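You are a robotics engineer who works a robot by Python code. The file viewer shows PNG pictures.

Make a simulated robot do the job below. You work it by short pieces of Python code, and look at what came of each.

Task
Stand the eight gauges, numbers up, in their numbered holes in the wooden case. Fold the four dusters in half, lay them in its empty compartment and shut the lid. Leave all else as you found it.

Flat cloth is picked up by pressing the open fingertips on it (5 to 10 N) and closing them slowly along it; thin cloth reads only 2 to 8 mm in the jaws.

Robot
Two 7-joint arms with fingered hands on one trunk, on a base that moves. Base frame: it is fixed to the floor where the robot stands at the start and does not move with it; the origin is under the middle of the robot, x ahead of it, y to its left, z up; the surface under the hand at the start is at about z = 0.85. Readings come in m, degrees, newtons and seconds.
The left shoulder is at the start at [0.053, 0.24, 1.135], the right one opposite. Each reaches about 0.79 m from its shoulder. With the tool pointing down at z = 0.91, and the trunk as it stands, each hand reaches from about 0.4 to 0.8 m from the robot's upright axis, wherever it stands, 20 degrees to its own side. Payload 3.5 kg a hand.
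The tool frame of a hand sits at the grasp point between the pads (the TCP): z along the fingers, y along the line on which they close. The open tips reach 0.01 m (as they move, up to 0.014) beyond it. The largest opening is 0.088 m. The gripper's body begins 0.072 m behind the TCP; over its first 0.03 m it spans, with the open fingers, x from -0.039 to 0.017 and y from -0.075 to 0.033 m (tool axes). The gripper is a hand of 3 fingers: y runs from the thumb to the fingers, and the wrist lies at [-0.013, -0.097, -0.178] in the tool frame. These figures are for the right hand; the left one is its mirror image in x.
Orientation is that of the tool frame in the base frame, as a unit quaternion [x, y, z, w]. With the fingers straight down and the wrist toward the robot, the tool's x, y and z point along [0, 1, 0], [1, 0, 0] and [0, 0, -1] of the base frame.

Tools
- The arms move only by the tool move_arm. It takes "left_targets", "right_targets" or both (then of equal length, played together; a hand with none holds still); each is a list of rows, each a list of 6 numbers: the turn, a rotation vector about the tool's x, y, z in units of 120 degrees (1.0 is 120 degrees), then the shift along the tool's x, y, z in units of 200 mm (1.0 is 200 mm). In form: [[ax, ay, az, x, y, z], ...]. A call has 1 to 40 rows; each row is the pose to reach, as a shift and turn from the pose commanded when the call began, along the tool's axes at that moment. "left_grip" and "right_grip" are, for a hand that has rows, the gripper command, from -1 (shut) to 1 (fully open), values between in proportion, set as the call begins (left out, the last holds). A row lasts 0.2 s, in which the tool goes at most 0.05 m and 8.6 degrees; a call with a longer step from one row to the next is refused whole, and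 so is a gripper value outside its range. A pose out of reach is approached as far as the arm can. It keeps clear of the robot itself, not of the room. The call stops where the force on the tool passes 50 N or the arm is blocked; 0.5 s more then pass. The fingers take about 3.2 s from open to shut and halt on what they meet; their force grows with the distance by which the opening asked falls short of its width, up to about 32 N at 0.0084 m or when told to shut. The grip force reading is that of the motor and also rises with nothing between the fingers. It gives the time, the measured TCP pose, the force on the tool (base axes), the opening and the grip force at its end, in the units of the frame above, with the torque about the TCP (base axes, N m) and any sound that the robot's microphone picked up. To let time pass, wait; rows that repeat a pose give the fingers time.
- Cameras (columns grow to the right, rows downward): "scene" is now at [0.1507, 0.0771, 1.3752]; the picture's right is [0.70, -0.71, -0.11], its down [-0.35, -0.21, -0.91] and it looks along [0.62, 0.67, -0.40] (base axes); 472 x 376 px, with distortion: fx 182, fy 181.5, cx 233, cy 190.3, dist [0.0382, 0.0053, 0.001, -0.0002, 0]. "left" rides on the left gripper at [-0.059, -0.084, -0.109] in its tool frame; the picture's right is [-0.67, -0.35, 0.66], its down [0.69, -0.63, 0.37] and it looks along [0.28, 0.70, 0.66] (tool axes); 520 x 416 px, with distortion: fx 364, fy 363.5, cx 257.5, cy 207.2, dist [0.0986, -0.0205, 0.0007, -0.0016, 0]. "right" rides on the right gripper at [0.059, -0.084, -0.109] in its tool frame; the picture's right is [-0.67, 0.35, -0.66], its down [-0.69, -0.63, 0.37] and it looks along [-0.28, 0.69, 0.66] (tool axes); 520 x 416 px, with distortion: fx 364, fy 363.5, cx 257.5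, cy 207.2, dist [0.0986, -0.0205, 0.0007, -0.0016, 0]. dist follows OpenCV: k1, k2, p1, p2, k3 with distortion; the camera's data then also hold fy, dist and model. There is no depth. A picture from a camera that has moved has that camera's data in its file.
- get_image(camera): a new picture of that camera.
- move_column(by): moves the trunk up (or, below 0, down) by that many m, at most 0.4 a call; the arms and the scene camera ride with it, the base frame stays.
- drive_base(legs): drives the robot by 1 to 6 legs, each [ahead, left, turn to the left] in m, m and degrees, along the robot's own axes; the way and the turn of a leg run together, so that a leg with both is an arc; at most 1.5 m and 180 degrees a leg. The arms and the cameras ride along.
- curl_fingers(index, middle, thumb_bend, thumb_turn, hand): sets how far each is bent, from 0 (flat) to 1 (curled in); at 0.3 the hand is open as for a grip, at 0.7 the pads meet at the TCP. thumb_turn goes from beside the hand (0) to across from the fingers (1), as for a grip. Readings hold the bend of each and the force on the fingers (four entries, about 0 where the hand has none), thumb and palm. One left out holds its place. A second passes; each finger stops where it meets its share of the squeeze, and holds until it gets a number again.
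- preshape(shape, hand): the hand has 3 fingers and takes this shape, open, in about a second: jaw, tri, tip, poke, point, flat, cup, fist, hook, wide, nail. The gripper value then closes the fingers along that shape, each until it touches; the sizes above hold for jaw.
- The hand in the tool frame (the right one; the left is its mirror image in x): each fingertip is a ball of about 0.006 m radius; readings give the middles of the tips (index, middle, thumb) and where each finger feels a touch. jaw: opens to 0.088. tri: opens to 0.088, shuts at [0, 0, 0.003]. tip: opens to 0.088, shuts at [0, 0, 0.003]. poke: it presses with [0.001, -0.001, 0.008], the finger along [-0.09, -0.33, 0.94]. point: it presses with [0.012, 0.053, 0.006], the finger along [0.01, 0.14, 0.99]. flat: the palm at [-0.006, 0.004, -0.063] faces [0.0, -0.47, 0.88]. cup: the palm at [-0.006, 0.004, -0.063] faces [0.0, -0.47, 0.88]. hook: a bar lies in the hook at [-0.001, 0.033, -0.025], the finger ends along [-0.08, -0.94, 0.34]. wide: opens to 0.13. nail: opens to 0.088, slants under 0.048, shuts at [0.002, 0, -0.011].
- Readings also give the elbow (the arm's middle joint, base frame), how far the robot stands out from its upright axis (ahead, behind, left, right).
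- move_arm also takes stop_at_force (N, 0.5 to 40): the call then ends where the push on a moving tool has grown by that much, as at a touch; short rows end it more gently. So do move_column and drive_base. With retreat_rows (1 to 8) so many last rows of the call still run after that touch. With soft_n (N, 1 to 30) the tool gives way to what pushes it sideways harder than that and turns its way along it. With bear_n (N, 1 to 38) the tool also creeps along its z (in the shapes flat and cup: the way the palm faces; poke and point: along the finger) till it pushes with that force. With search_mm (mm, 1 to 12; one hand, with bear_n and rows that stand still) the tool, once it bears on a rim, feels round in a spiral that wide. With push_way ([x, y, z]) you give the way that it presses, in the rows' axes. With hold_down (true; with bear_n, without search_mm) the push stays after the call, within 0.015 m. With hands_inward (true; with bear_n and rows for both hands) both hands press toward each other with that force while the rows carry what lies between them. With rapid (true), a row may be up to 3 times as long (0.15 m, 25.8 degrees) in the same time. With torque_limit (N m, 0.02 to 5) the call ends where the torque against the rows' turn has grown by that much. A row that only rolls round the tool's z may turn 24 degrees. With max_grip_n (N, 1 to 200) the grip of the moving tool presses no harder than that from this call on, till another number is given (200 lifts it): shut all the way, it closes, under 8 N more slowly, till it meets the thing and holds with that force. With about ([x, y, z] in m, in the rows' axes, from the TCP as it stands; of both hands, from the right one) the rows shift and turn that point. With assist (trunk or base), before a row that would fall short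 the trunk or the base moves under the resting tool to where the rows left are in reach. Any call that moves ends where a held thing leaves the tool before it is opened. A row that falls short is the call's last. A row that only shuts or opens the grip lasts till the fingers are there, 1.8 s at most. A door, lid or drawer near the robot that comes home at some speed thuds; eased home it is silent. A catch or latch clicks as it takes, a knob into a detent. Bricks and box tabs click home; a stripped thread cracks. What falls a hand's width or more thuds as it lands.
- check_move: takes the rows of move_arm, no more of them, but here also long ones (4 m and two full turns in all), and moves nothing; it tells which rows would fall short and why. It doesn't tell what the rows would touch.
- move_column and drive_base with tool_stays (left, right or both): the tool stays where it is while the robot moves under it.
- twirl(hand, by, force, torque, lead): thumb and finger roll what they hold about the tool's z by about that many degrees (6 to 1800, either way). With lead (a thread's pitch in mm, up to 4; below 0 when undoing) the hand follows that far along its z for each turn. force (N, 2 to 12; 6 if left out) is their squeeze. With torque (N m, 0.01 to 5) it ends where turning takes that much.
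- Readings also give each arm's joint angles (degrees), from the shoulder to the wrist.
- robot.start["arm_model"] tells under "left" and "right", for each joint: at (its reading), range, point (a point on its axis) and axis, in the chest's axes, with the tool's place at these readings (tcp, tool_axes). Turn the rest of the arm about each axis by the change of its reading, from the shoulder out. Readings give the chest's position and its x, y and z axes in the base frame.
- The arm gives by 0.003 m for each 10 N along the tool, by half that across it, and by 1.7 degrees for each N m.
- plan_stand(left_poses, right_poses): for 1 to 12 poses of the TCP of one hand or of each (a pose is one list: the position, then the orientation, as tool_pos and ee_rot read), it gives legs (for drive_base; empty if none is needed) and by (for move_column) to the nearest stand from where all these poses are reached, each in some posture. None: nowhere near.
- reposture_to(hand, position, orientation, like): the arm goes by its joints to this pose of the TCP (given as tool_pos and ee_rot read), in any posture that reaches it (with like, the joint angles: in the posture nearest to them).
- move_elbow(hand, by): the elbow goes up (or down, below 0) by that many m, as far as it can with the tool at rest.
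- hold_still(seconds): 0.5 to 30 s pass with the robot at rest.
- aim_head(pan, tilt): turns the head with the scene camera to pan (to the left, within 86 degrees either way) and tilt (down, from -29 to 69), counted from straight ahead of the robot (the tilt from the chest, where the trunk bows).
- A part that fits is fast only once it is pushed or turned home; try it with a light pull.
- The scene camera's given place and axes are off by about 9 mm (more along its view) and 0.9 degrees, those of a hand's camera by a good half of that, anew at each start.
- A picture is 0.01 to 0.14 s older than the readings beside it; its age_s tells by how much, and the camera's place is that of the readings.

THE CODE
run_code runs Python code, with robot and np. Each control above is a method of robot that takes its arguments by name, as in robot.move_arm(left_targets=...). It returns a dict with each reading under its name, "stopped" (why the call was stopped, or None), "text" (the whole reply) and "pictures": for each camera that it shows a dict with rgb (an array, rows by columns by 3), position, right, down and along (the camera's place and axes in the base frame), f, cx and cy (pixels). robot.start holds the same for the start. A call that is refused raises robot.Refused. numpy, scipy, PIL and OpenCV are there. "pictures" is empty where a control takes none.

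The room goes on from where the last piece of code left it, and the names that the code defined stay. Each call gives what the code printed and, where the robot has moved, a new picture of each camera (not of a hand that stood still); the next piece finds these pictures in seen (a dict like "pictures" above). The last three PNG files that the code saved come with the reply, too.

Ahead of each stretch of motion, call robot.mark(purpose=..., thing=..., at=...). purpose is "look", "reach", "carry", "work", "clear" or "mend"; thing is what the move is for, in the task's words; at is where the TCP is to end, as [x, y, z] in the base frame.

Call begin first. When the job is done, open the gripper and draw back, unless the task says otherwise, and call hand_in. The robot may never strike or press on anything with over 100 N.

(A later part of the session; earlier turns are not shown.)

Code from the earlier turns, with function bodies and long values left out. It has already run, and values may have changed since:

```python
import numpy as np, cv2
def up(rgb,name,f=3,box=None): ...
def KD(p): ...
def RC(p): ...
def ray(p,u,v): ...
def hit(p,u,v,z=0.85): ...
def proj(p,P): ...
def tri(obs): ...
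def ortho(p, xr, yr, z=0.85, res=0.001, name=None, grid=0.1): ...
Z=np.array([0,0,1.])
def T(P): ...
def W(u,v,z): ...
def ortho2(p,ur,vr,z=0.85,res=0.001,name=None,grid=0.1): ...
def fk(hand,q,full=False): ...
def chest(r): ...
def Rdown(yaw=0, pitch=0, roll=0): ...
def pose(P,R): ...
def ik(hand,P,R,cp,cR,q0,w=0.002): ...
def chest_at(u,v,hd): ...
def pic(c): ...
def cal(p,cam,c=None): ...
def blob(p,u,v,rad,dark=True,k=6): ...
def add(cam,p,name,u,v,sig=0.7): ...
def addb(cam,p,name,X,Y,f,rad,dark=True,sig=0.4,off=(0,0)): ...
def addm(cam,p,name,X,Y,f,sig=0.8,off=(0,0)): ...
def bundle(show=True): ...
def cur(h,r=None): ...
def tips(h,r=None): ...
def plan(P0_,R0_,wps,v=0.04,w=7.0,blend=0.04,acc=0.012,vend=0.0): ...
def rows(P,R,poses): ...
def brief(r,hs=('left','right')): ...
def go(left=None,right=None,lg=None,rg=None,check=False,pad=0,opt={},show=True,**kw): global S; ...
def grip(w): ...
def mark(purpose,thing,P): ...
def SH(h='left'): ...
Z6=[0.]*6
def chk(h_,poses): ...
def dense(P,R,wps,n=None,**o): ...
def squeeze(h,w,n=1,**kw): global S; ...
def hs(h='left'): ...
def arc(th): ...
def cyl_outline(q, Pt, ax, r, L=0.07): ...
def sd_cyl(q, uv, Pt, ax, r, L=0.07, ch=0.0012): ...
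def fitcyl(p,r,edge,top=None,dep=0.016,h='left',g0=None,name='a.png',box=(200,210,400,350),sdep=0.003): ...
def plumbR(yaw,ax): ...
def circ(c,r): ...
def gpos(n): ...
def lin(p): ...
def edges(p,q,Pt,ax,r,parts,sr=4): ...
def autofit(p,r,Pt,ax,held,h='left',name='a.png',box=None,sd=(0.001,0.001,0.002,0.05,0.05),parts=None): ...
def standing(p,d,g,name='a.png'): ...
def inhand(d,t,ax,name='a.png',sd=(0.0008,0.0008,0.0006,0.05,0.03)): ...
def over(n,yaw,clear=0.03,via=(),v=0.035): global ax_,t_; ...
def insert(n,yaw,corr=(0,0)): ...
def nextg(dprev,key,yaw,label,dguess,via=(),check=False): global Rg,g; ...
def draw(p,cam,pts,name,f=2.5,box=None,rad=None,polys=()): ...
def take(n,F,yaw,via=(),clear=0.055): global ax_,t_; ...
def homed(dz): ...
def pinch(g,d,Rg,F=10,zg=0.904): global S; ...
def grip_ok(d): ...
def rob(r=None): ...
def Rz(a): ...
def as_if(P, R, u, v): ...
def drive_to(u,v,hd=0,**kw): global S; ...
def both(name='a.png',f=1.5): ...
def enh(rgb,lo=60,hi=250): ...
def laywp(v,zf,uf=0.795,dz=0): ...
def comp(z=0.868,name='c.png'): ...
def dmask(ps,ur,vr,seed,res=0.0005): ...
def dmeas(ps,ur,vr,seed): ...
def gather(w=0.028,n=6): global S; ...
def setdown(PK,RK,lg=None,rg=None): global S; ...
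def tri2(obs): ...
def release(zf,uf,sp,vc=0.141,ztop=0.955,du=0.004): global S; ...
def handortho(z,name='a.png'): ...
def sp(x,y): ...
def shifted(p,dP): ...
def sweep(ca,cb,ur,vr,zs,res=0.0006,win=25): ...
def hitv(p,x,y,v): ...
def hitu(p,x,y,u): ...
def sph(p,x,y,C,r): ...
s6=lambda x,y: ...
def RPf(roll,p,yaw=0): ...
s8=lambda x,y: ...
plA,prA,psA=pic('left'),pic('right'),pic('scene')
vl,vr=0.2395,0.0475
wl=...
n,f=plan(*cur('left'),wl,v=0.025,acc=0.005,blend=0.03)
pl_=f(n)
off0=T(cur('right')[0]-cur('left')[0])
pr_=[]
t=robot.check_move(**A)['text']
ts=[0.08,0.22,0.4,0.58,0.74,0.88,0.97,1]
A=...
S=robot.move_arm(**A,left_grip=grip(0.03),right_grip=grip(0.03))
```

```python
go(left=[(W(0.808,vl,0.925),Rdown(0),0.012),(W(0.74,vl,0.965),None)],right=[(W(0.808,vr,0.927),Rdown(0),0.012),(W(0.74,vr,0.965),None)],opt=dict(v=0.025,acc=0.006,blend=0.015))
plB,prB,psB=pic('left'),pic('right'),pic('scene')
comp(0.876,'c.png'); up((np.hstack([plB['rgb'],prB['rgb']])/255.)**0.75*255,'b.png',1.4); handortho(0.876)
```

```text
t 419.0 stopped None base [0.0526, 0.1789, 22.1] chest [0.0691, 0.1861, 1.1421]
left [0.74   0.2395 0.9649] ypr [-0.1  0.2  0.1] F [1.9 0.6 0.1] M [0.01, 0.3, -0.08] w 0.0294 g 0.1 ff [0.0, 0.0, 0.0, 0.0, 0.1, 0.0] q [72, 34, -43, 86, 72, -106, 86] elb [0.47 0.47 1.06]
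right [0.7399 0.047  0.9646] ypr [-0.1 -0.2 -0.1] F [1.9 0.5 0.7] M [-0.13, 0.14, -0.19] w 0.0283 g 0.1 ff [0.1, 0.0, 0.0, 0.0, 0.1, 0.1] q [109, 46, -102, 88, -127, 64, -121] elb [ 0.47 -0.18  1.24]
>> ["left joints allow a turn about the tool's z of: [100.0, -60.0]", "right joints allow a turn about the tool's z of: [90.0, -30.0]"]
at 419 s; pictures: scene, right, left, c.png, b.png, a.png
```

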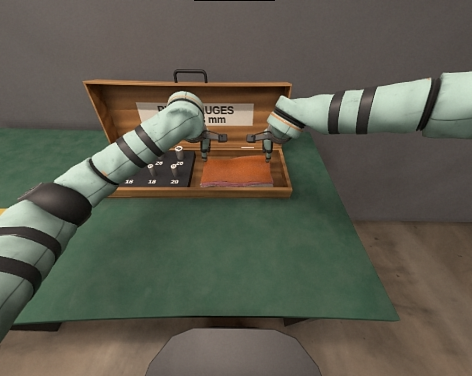

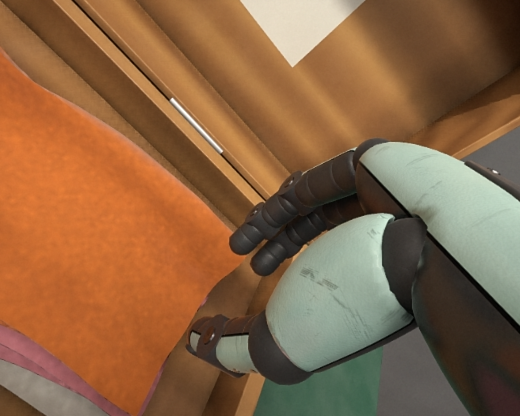

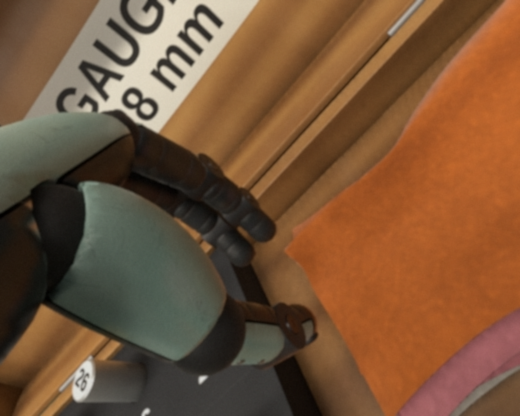

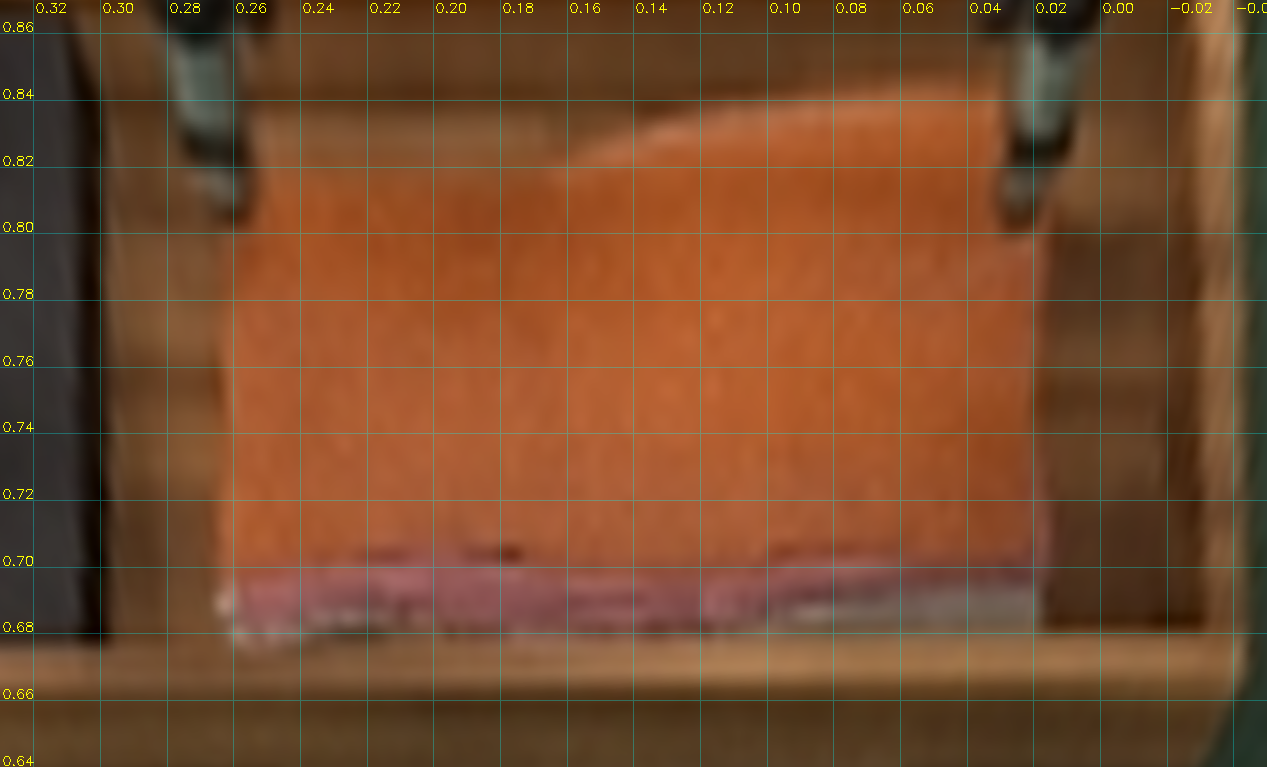

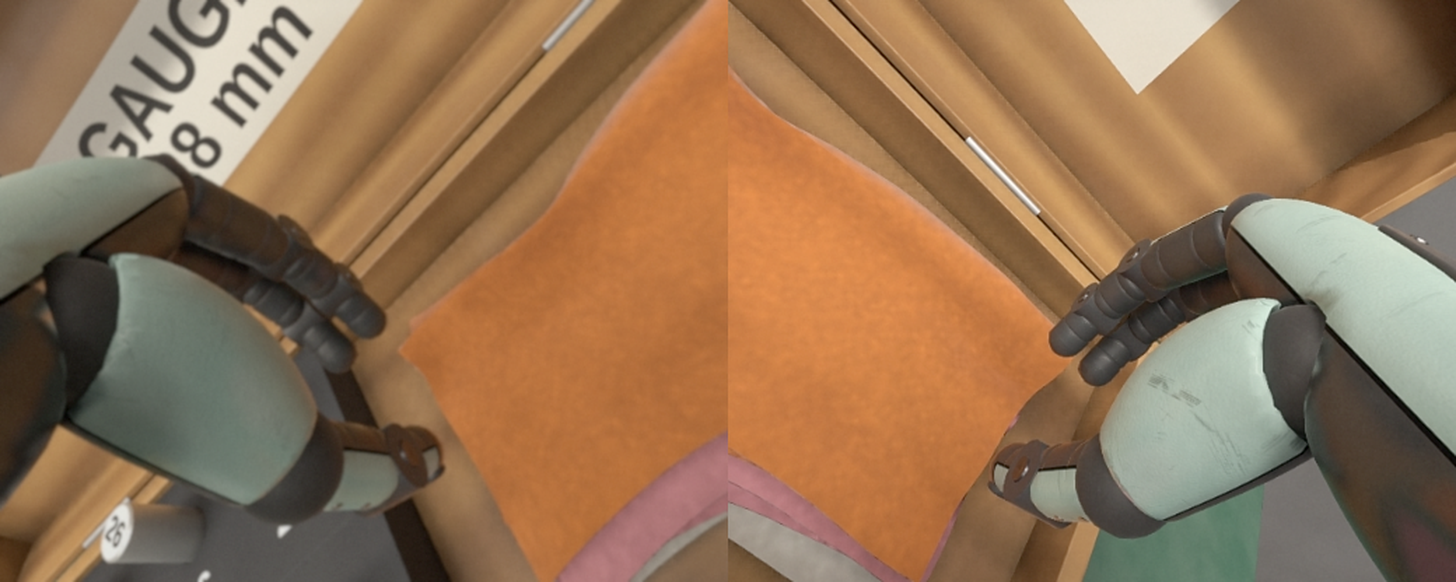

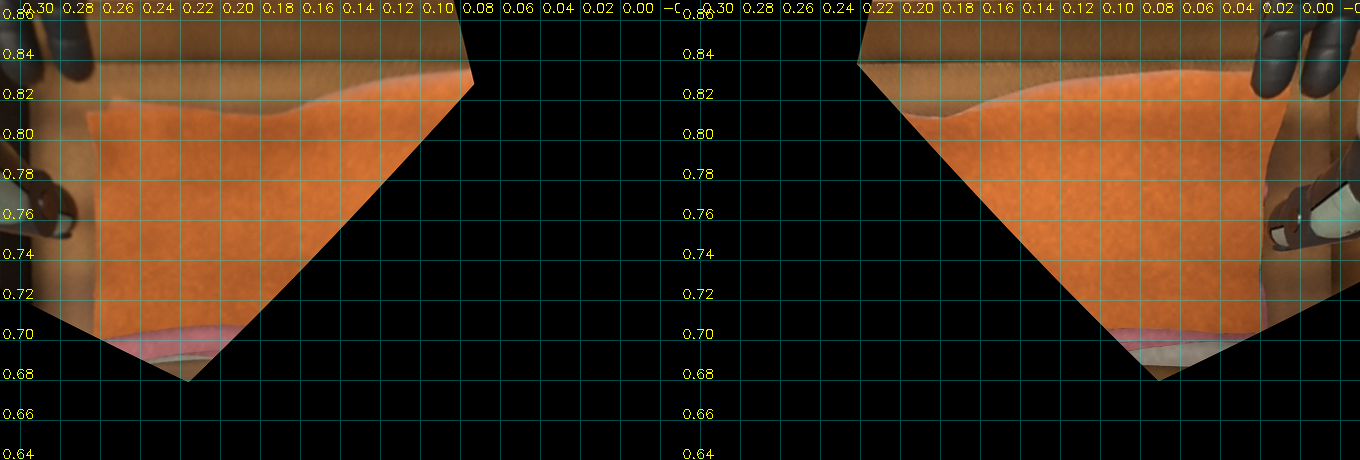

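```python
def avg(cam,n=6):
    p=pic(cam); q=dict(p); q['rgb']=np.mean([p['rgb'].astype(float)]+[pic(cam)['rgb'].astype(float) for _ in range(n-1)],0); return q
plB,prB=avg('left',3),avg('right',3)
a=ortho2(cal(plB,'left'),(0.69,0.84),(0.23,0.29),z=0.876,res=0.00015,grid=0.02); b=ortho2(cal(prB,'right'),(0.69,0.84),(-0.005,0.055),z=0.876,res=0.00015,grid=0.02)
up((np.hstack([a,b])/255.)**0.7*255,'a.png',1)
up((plB['rgb']/255.)**0.7*255,'b.png',5,(270,200,440,416))
```

```text
at 419 s; pictures: a.png, b.png
```

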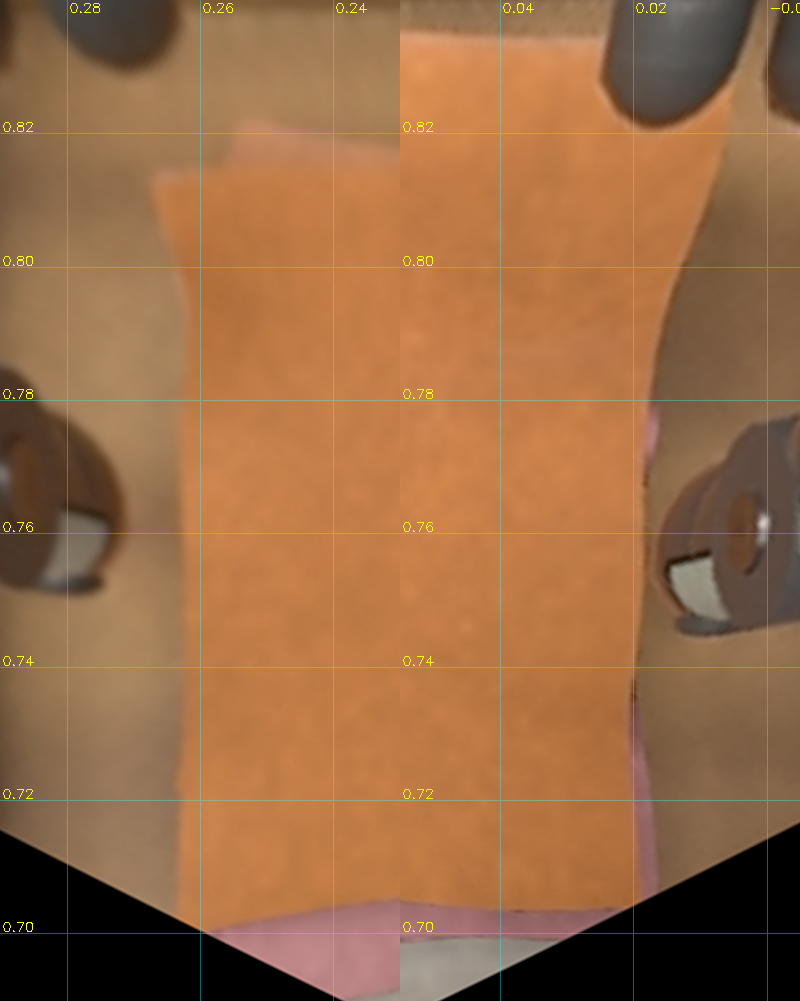

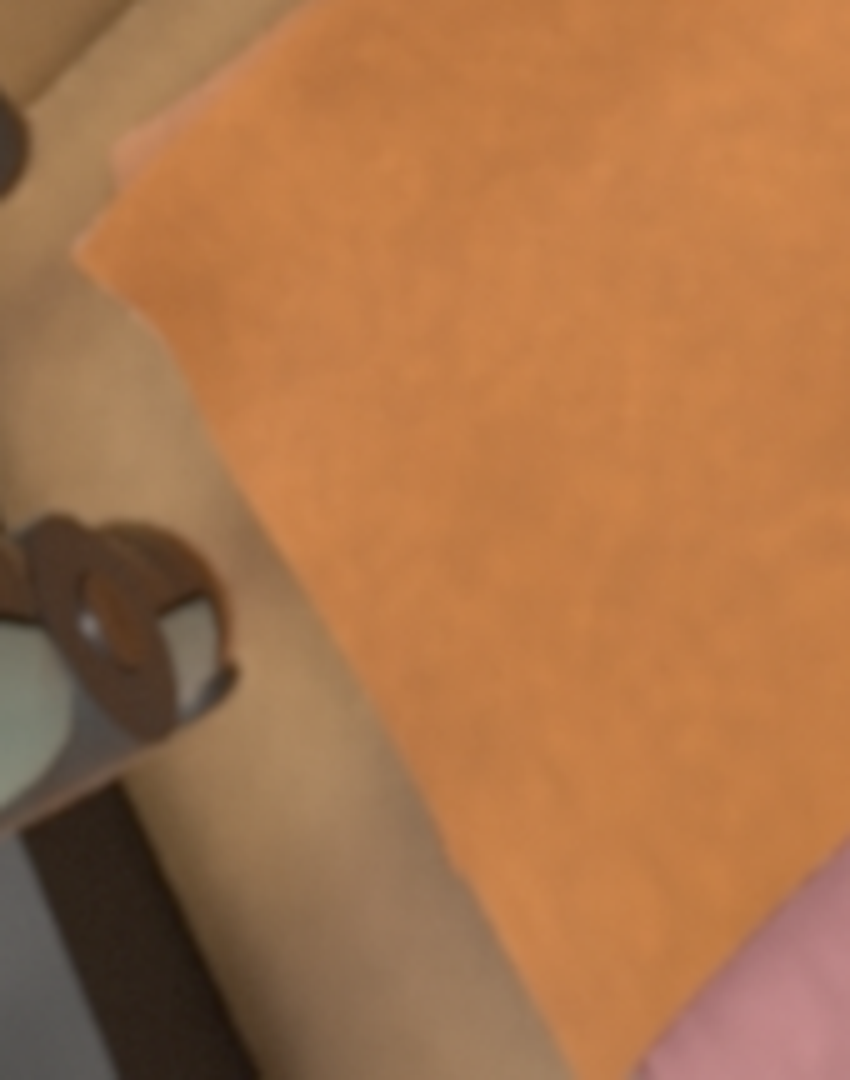

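```python
outs=[]
for p,cam,vr_ in((plB,'left',(0.10,0.27)),(prB,'right',(0.01,0.18))):
    im=ortho2(cal(p,cam),(0.69,0.84),vr_,z=0.876,res=0.0003,grid=0).astype(np.float32)
    m=((im[...,0]>130)&(im[...,2]<0.42*im[...,0])&(im[...,1]<0.56*im[...,0])).astype(np.float32); m=cv2.erode(m,np.ones((7,7)))
    g=im[...,0]; bl=lambda I,sx,sy:cv2.GaussianBlur(I*m,(0,0),sx,sigmaY=sy)/(cv2.GaussianBlur(m,(0,0),sx,sigmaY=sy)+1e-4)
    d=(bl(g,25,4)-bl(g,40,50))*m
    o=np.clip(128+d*14,0,255).astype(np.uint8); o=np.dstack([o]*3).copy()
    for u in np.arange(0.70,0.84,0.02): cv2.putText(o,'%.2f-'%u,(0,int((0.84-u)/0.0003)+4),0,0.45,(255,255,0),1)
    outs.append(o)
up(np.hstack(outs),'a.png',1.2)
up((prB['rgb']/255.)**0.6*255,'b.png',7,(100,270,240,416))
```

```text
at 419 s; pictures: a.png, b.png
```

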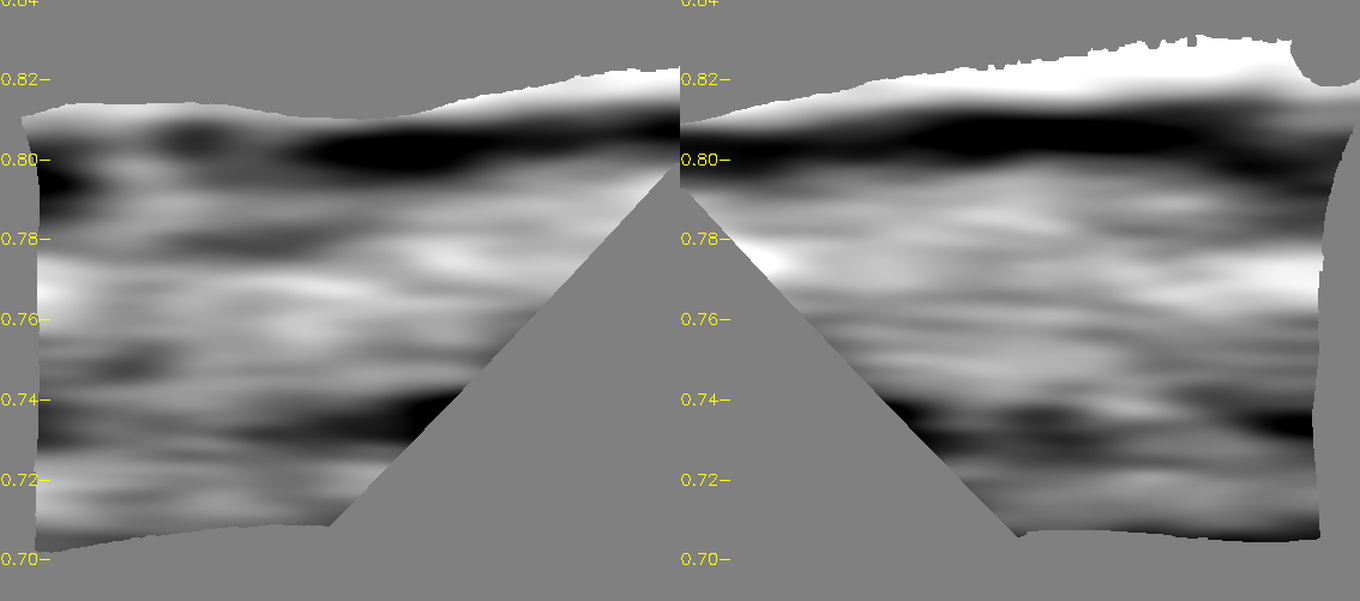

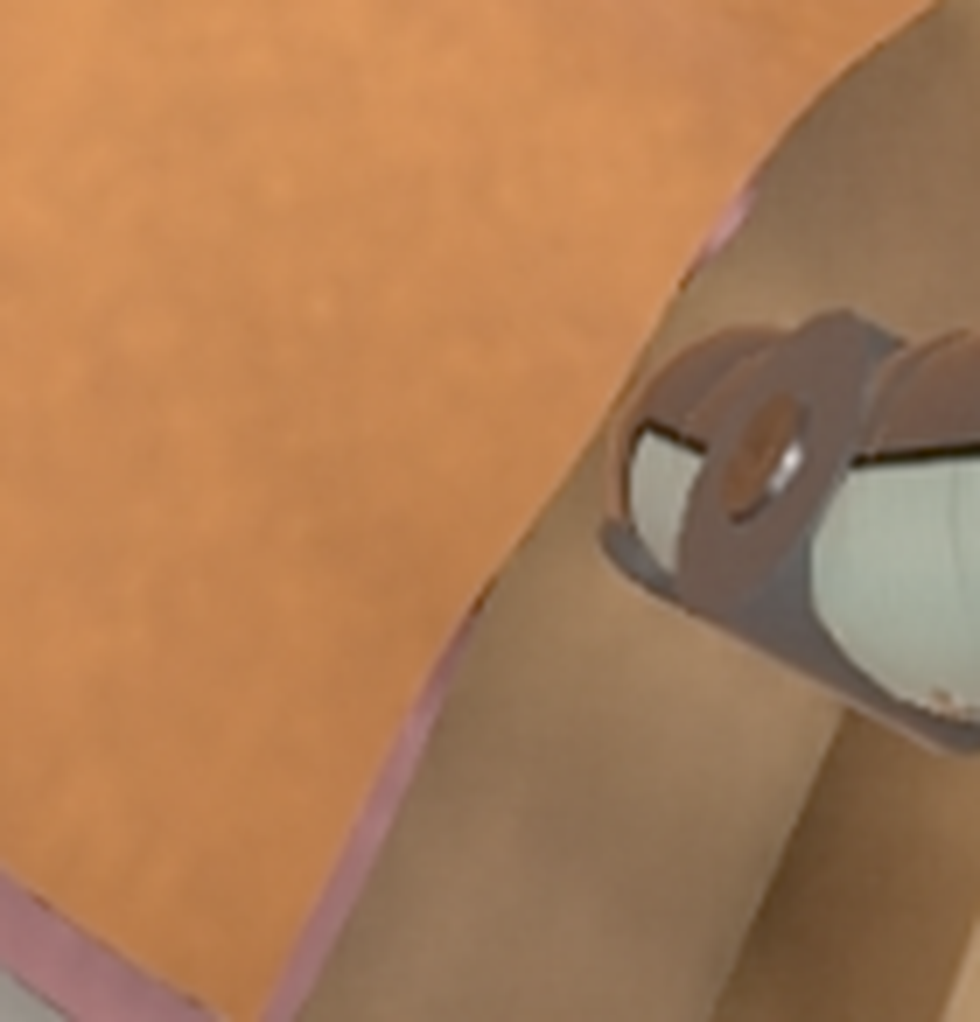

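```python
clB,crB=cal(plB,'left'),cal(prB,'right')
zs=np.arange(0.866,0.915,0.0005)
def sweep(ca,cb,ur,vr,zs,res=0.0005,wu=12,wv=60):
    sc=[]
    for z in zs:
        A=ortho2(ca,ur,vr,z=z,res=res,grid=0).astype(np.float32)[...,0]; B=ortho2(cb,ur,vr,z=z,res=res,grid=0).astype(np.float32)[...,0]
        hp=lambda I:cv2.GaussianBlur(I,(0,0),2)-cv2.GaussianBlur(I,(0,0),2.01,sigmaY=2.0)*0-cv2.GaussianBlur(I,(0,0),10,sigmaY=2)
        A,B=hp(A),hp(B); bx=lambda I:cv2.blur(I,(wv,wu))
        sc.append(bx(A*B)/np.sqrt(bx(A*A)*bx(B*B)+1e-6))
    sc=np.array(sc); return np.array(zs)[sc.argmax(0)],sc.max(0)
Hh,Cc=sweep(clB,crB,(0.75,0.84),(0.09,0.20),zs)
us=np.arange(0.84,0.75,-0.0005); vs=np.arange(0.20,0.09,-0.0005)
for u in np.arange(0.822,0.765,-0.005):
    i=np.argmin(abs(us-u)); print('%.3f'%u,['%.3f(%.1f)'%(Hh[i,np.argmin(abs(vs-v))],Cc[i,np.argmin(abs(vs-v))]) for v in(0.17,0.155,0.143,0.13,0.115)])
c0=shifted(clB,W(0.8129,0.2395,0.8917)-cur('left')[0])
for a,b in(((263,297),(286,250)),((264,283),(293,229))):
    X,e=tri([(c0,*a),(clB,*b)]); print(np.round(T(X),4),e)
X,e=tri([(clB,392,152),(crB,31,80)]); print('knee',np.round(T(X),4),e)
```

```text
0.822 ['0.876(0.8)', '0.877(0.9)', '0.878(0.8)', '0.884(0.7)', '0.912(0.3)']
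0.817 ['0.881(0.9)', '0.881(0.9)', '0.881(0.8)', '0.890(0.7)', '0.893(0.5)']
0.812 ['0.885(0.9)', '0.884(0.9)', '0.885(0.7)', '0.892(0.7)', '0.894(0.7)']
0.807 ['0.887(0.9)', '0.887(0.8)', '0.890(0.7)', '0.892(0.8)', '0.895(0.9)']
0.802 ['0.891(0.7)', '0.890(0.8)', '0.892(0.8)', '0.893(0.8)', '0.893(0.4)']
0.797 ['0.913(0.3)', '0.887(0.8)', '0.887(0.8)', '0.886(0.8)', '0.909(0.2)']
0.792 ['0.879(0.1)', '0.879(0.8)', '0.876(0.9)', '0.882(0.7)', '0.880(0.6)']
0.787 ['0.880(0.5)', '0.870(0.4)', '0.875(0.9)', '0.870(0.2)', '0.882(0.5)']
0.782 ['0.880(0.4)', '0.875(0.3)', '0.872(0.8)', '0.910(0.3)', '0.875(0.1)']
0.777 ['0.871(0.6)', '0.871(0.6)', '0.874(0.4)', '0.873(0.3)', '0.910(0.3)']
0.772 ['0.884(0.3)', '0.866(0.4)', '0.904(0.3)', '0.882(0.5)', '0.882(0.4)']
0.767 ['0.914(0.1)', '0.913(0.2)', '0.910(0.1)', '0.873(0.4)', '0.893(0.3)']
[0.8625 0.2921 0.8124] [array([-0., -0.]), array([0., 0.])]
[0.828  0.2558 0.8682] [array([0.2, 0.1]), array([-0.1, -0.1])]
knee [0.8006 0.1733 0.8895] [array([-0.3, -0.3]), array([-0.3,  0.3])]
at 419 s; pictures: none, as the robot has not moved
```

```python
PK={'left':W(0.483,1.054,0.864),'right':W(0.483,0.858,0.864)}; RK=Rdown(0); ST=(0.064,0.956)
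mark('reach','yellow duster',PK['right'])
aL=as_if(PK['left']+Z*0.1,RK,*ST); aR=as_if(PK['right']+Z*0.1,RK,*ST)
go(left=[aL],right=[aR],lg=grip(0.06),rg=grip(0.06),opt=dict(v=0.04,acc=0.01))
pS1=pic('scene')
drive_to(*ST); brief(S)
psY=pic('scene'); up(psY['rgb'],'b.png',2.4)
ortho2(cal(psY,'scene'),(0.32,0.65),(0.78,1.13),z=0.8515,res=0.0005,grid=0.05,name='a.png')
a0=ortho2(cal(pic('left'),'left'),(0.40,0.66),(0.80,1.11),z=0.8515,res=0.0005,grid=0.05)
a1=ortho2(cal(pic('right'),'right'),(0.40,0.66),(0.80,1.11),z=0.8515,res=0.0005,grid=0.05)
up(np.hstack([a0,a1]),'c.png',1)
```

```text
t 421.4 stopped None base [0.0526, 0.1789, 22.1] chest [0.0682, 0.1858, 1.1421]
left [0.5363 0.2424 0.9639] ypr [-0.1  0.3  0. ] F [1.2 1.  0.8] M [-0.3, 0.22, -0.27] w 0.0601 g 0.0 ff [0.1, 0.1, 0.1, 0.0, 0.0, 0.1] q [70, 48, -54, 135, 95, -134, 136] elb [0.44 0.53 1.08]
right [0.5357 0.0451 0.965 ] ypr [ 0.   0.2 -0. ] F [ 0.6 -0.6 -0.3] M [0.04, 0.07, -0.1] w 0.0585 g 0.0 ff [0.0, 0.0, 0.1, 0.1, 0.0, 0.0] q [117, 58, -105, 136, -147, 84, -91] elb [ 0.43 -0.22  1.28]
>> ["left joints allow a turn about the tool's z of: [160.0, -20.0]", "right joints allow a turn about the tool's z of: [320.0, -60.0]"]
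base [0.0652 0.9858 0.    ] -0.6 None
t 426.0 stopped None base [-0.3137, 0.9368, 21.7] chest [-0.2961, 0.9406, 1.1421]
left [0.4864 1.0766 0.964 ] ypr [-0.5  0.2  0.1] F [0.2 0.9 0.7] M [-0.18, 0.04, -0.17] w 0.0601 g 0.0 ff [0.0, 0.0, 0.1, 0.1, 0.0, 0.1] q [70, 48, -54, 135, 95, -134, 136] elb [0.39 1.37 1.08]
right [0.4842 0.8796 0.9647] ypr [-0.4  0.3 -0.1] F [ 0.9 -0.8  0.4] M [-0.01, 0.34, -0.05] w 0.0585 g 0.1 ff [0.0, 0.0, 0.0, 0.0, 0.0, 0.1] q [117, 58, -105, 136, -147, 84, -91] elb [0.38 0.62 1.28]
at 426 s; pictures: scene, right, left, b.png, a.png, c.png
```

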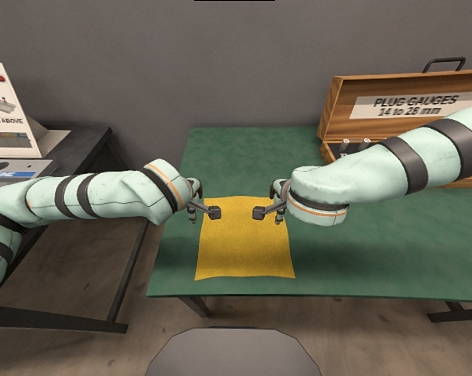

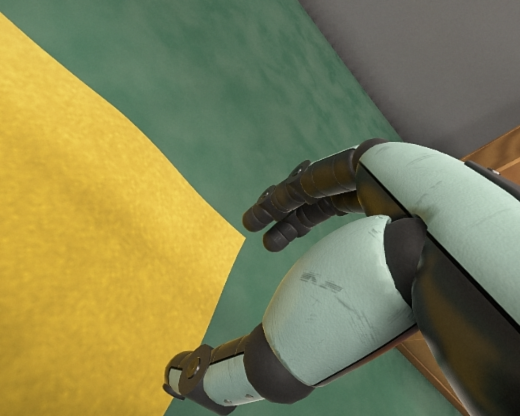

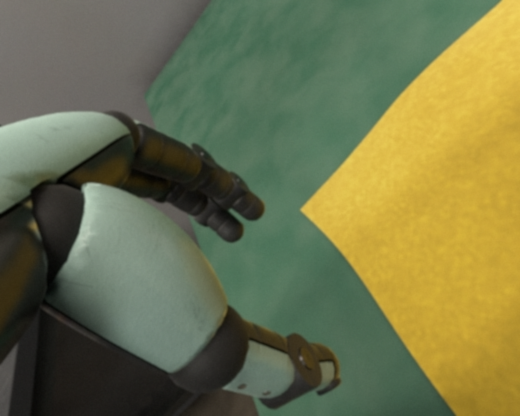

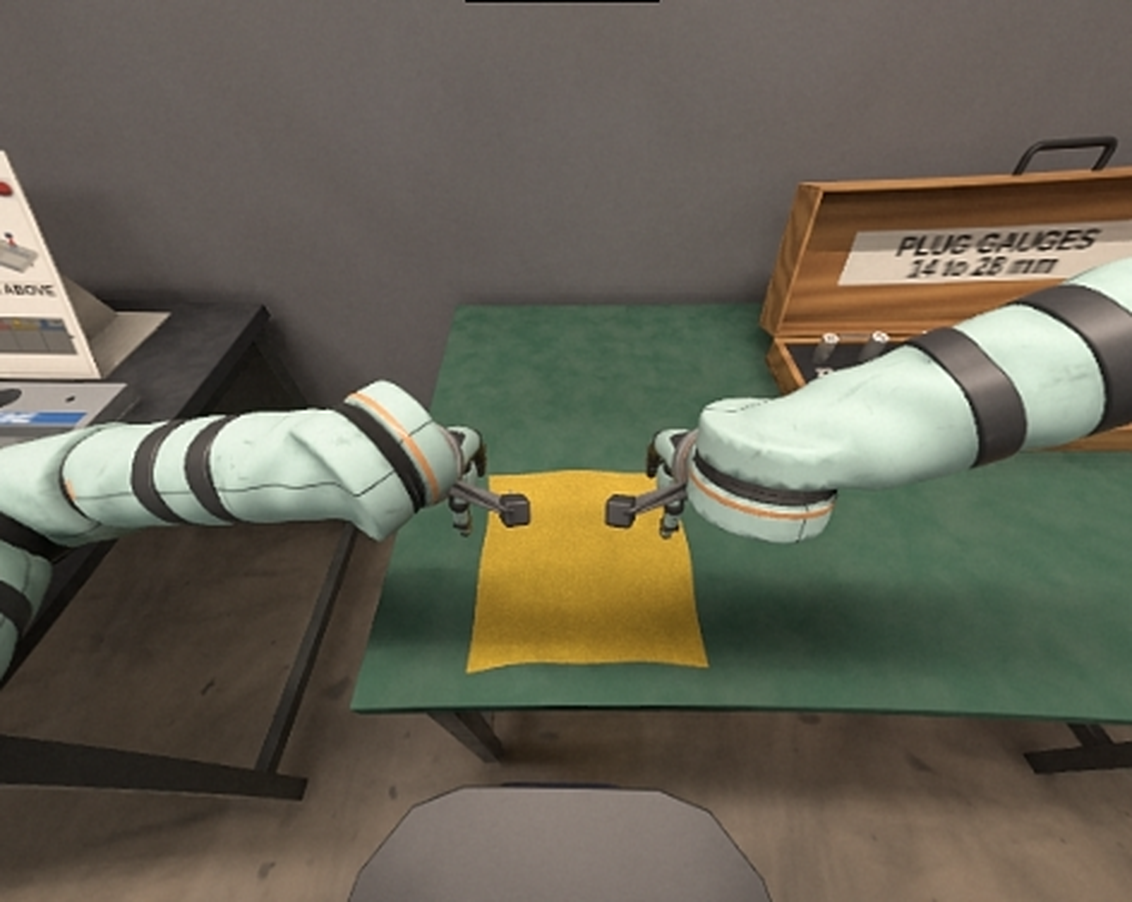

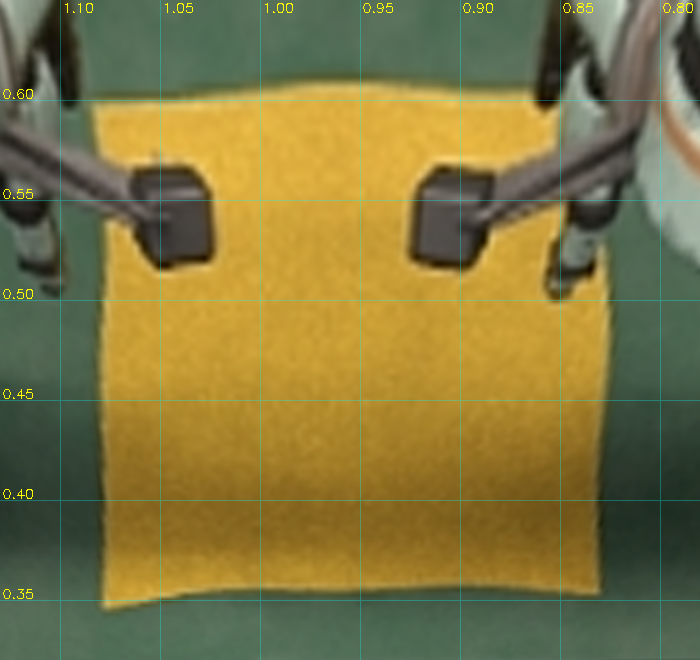

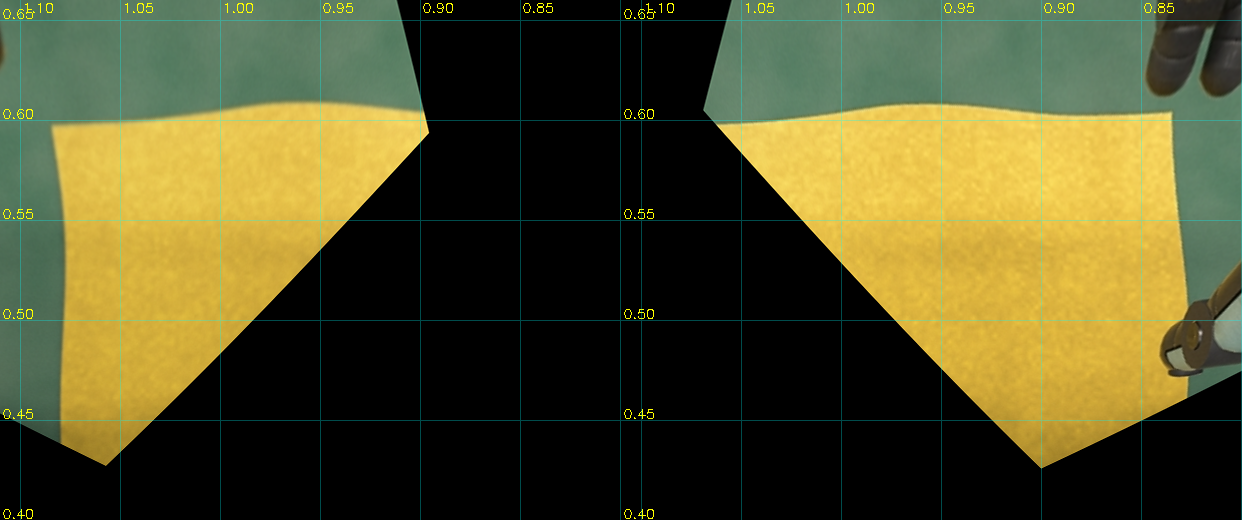

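```python
PK={'left':W(0.478,1.052,0.864),'right':W(0.482,0.855,0.864)}; RK=Rdown(1)
ok=[chk(h,plan(*cur(h),[(PK[h]+Z*0.02,RK),(PK[h]-Z*0.004,RK)])[1](8)) for h in PK]; print(ok)
if all(o.startswith('every') for o in ok):
    go(left=[(PK['left']+Z*0.025,RK,0.03),(PK['left'],RK,0.009)],right=[(PK['right']+Z*0.025,RK,0.03),(PK['right'],RK,0.009)],opt=dict(v=0.03,acc=0.006,blend=0.012),show=False)
    S=robot.move_arm(left_targets=[Z6]*5,right_targets=[Z6]*5,bear_n=10); brief(S)
    a=np.hstack([pic('left')['rgb'],pic('right')['rgb']]); up(a,'c.png',1.2)
    gather(0.03,6)
    both('b.png',1.3); ortho2(cal(pic('scene'),'scene'),(0.32,0.65),(0.78,1.13),z=0.8515,res=0.0005,grid=0.05,name='a.png')
```

```text
['every row is in reach', 'right hand would fall short: row 7, 8 (row 7: joint 5 at its end (1 is at the shoulder); short by 0.006 m and 0.0 degrees; another posture of the arm reaches the last pose; with assist the robot looks for a place from which the rows are in reach)']
at 426 s; pictures: scene
```

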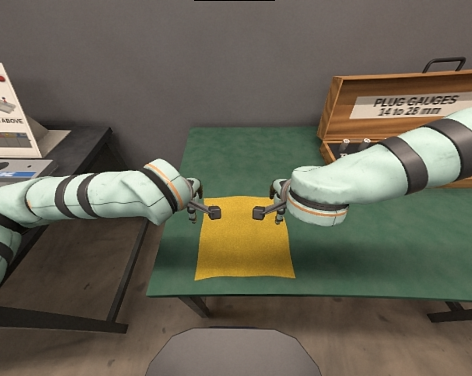

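```python
for yaw,pitch,roll in((1,0,-2),(1,0,-4),(1,0,3),(4,0,0),(-2,0,0),(1,-1.5,0),(1,-1,-2)):
    R_=Rdown(yaw,pitch,roll); print((yaw,pitch,roll),chk('right',plan(*cur('right'),[(PK['right']+Z*0.02,R_),(PK['right']-Z*0.008,R_)])[1](8))[:130])
```

```text
(1, 0, -2) every row is in reach
(1, 0, -4) every row is in reach
(1, 0, 3) right hand would fall short: row 6, 7, 8 (row 6: joint 5 at its end (1 is at the shoulder); short by 0.012 m and 0.0 degrees; anot
(4, 0, 0) right hand would fall short: row 6, 7, 8 (row 6: joint 5 at its end (1 is at the shoulder); short by 0.007 m and 0.0 degrees; anot
(-2, 0, 0) every row is in reach
(1, -1.5, 0) every row is in reach
(1, -1, -2) every row is in reach
at 426 s; pictures: scene
```

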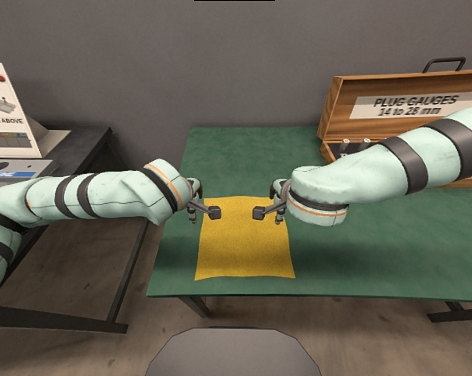

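```python
RKr=Rdown(0,0,-2)
go(left=[(PK['left']+Z*0.025,RK,0.03),(PK['left'],RK,0.009)],right=[(PK['right']+Z*0.025,RKr,0.03),(PK['right'],RKr,0.009)],opt=dict(v=0.03,acc=0.006,blend=0.012),show=False)
S=robot.move_arm(left_targets=[Z6]*5,right_targets=[Z6]*5,bear_n=10); brief(S)
a=np.hstack([pic('left')['rgb'],pic('right')['rgb']]); up(a,'c.png',1.2)
gather(0.03,6); print(S['left_fingertips'],S['right_fingertips'])
both('b.png',1.3); _=ortho2(cal(pic('scene'),'scene'),(0.32,0.65),(0.78,1.13),z=0.8515,res=0.0005,grid=0.05,name='a.png')
```

```text
t 430.1 stopped None base [-0.3136, 0.9367, 21.7] chest [-0.2997, 0.9407, 1.1453]
left [0.4776 1.0533 0.8601] ypr [ 1.  -0.3  0.1] F [-1.4  0.1 10.8] M [0.26, -0.22, 0.1] w 0.0603 g 0.2 ff [0.1, 0.0, 0.0, 0.0, 0.0, 0.1] q [57, 39, -64, 129, 68, -126, 131] elb [0.37 1.35 1.  ]
right [0.4818 0.8559 0.8598] ypr [ 0.1 -0.9 -1.7] F [ 1.1 -0.5  9.9] M [-0.13, -0.11, -0.18] w 0.0585 g 0.0 ff [0.1, 0.0, 0.0, 0.1, 0.0, 0.1] q [117, 43, -130, 132, -165, 72, -65] elb [0.41 0.67 1.26]
>> ["left joints allow a turn about the tool's z of: [330.0, -20.0]", "right joints allow a turn about the tool's z of: [290.0, 0.0]"]
t 432.6 stopped stopped in row 6 (right hand): the held thing left the tool; the commanded pose is now the measured one base [-0.3137, 0.9366, 21.7] chest [-0.2977, 0.9415, 1.1451]
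left [0.4801 1.0535 0.8604] ypr [ 0.8 -0.8  0.3] F [0.2 0.1 4.7] M [0.09, -0.25, -0.21] w 0.0242 g 2.5 ff [0.0, 0.0, 0.0, 0.0, 0.0, 0.0] q [57, 39, -64, 129, 68, -126, 131] elb [0.37 1.35 1.  ]
right [0.4851 0.8565 0.8606] ypr [-0.  -1.2 -1.7] F [ 3.7 -0.9  2.8] M [-0.02, 0.37, -0.23] w 0.0299 g 0.1 ff [0.0, 0.0, 0.0, 0.0, 0.1, 0.1] q [117, 43, -130, 132, -165, 73, -65] elb [0.41 0.68 1.27]
>> ["left joints allow a turn about the tool's z of: [330.0, -20.0]", "right joints allow a turn about the tool's z of: [310.0, 0.0]", 'stopped in row 6 (right hand): the held thing left the tool; the commanded pose is now the measured one']
[[-0.0047, 0.0116, 0.0029], [0.01, 0.0218, 0.0025], [0.0, -0.0166, 0.0017]] [[0.0046, 0.0211, 0.0031], [-0.0084, 0.0215, 0.0048], [-0.001, -0.0209, 0.0021]]
at 433 s; pictures: scene, right, left, c.png, b.png, a.png
```

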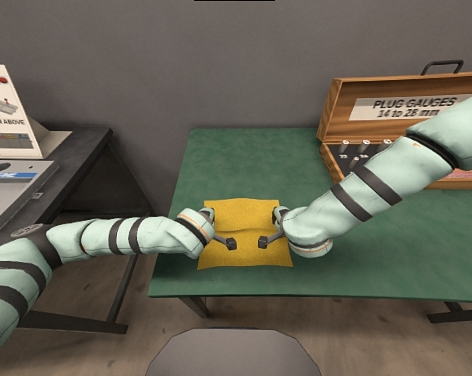

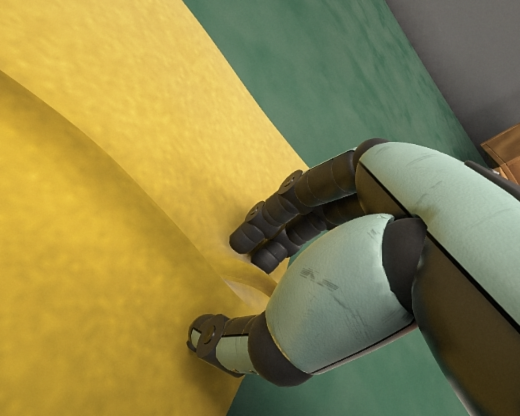

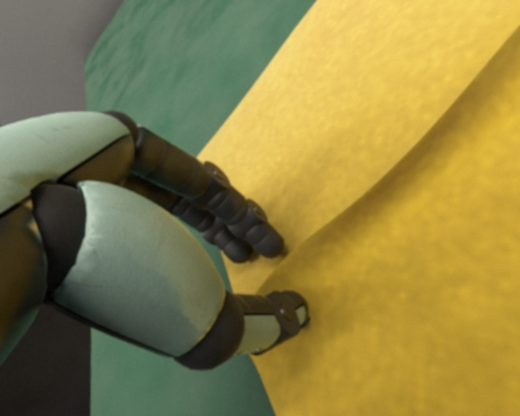

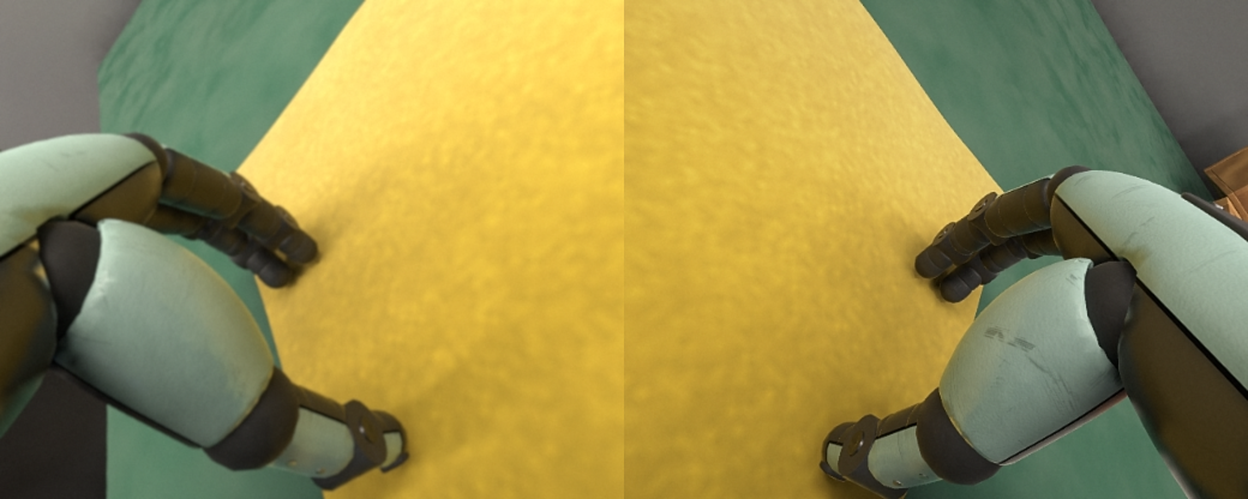

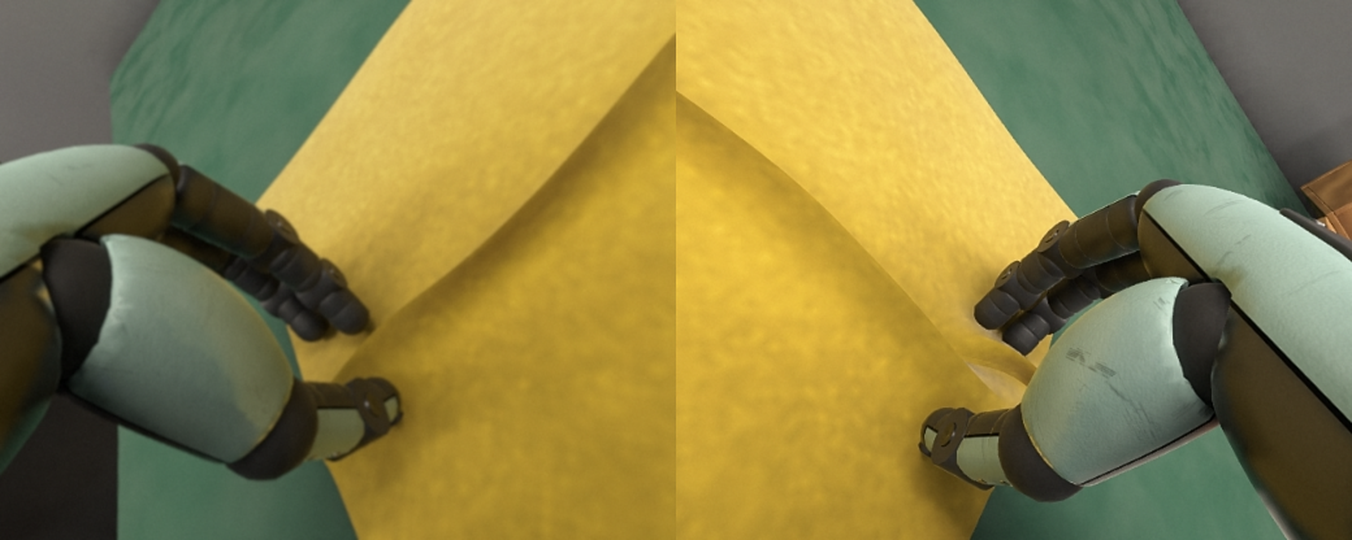

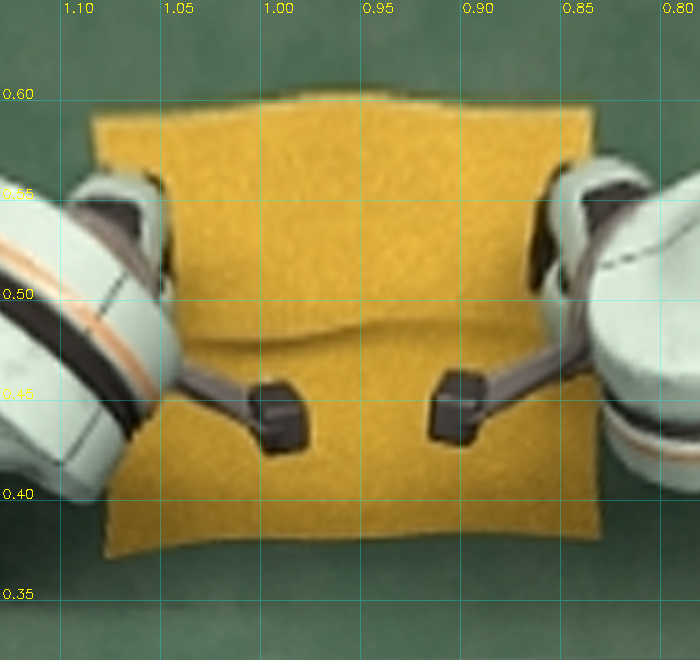

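```python
S=robot.move_arm(left_targets=[Z6]*3,right_targets=[Z6]*3,bear_n=9); brief(S)
S=robot.move_arm(left_targets=[Z6]*5,right_targets=[Z6]*5,left_grip=-1,right_grip=-1,bear_n=9,max_grip_n=13); brief(S)
print(S['left_fingertips'],S['right_fingertips'])
both('b.png',1.4); _=ortho2(cal(pic('scene'),'scene'),(0.32,0.65),(0.78,1.13),z=0.8515,res=0.0005,grid=0.05,name='a.png')
```

```text
t 433.4 stopped None base [-0.3136, 0.9367, 21.7] chest [-0.2978, 0.9414, 1.1453]
left [0.4803 1.0535 0.8605] ypr [ 0.8 -0.8  0.3] F [0.7 0.7 7.3] M [0.12, -0.3, -0.22] w 0.0226 g 0.7 ff [0.1, 0.1, 0.0, 0.1, 0.0, 0.0] q [57, 39, -64, 129, 68, -126, 131] elb [0.37 1.35 1.  ]
right [0.4847 0.8564 0.8604] ypr [ 0.1 -1.2 -1.7] F [ 2.3 -0.1  3.1] M [-0.04, 0.24, -0.27] w 0.0333 g 0.0 ff [0.1, 0.0, 0.0, 0.0, 0.1, 0.1] q [117, 43, -130, 132, -165, 73, -66] elb [0.41 0.68 1.27]
>> ['right hand out of reach, approached as far as the arm can: row 1 (row 1: joint 5 at its end (1 is at the shoulder); short by 0.0 m and 0.0 degrees)', "left joints allow a turn about the tool's z of: [330.0, -20.0]", "right joints allow a turn about the tool's z of: [310.0, 0.0]"]
t 438.9 stopped None base [-0.3136, 0.9367, 21.7] chest [-0.2983, 0.9408, 1.1452]
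left [0.48   1.0519 0.8595] ypr [ 0.8 -0.7  0.2] F [ 0.4 -0.4 10.2] M [-0.09, -0.03, -0.21] w 0.0081 g 12.6 ff [0.0, 0.1, 0.1, 0.0, 0.0, 0.0] q [57, 39, -64, 128, 67, -126, 130] elb [0.37 1.35 1.  ]
right [0.4846 0.856  0.8604] ypr [-0.  -1.1 -1.7] F [2.2 0.3 1.6] M [-0.03, 0.29, -0.14] w 0.0325 g 0.0 ff [0.0, 0.0, 0.0, 0.1, 0.0, 0.0] q [117, 43, -130, 132, -165, 72, -66] elb [0.41 0.67 1.27]
>> ['right hand out of reach, approached as far as the arm can: row 1 (row 1: joint 5 at its end (1 is at the shoulder); short by 0.0 m and 0.0 degrees)', "left joints allow a turn about the tool's z of: [330.0, -20.0]", "right joints allow a turn about the tool's z of: [310.0, 0.0]"]
[[-0.0056, 0.0037, 0.0021], [0.0089, 0.0089, 0.0022], [-0.0014, -0.0081, 0.0011]] [[0.0046, 0.0211, 0.0031], [-0.0092, 0.0209, 0.0029], [-0.0003, -0.0232, 0.002]]
at 439 s; pictures: scene, left, b.png, a.png
```

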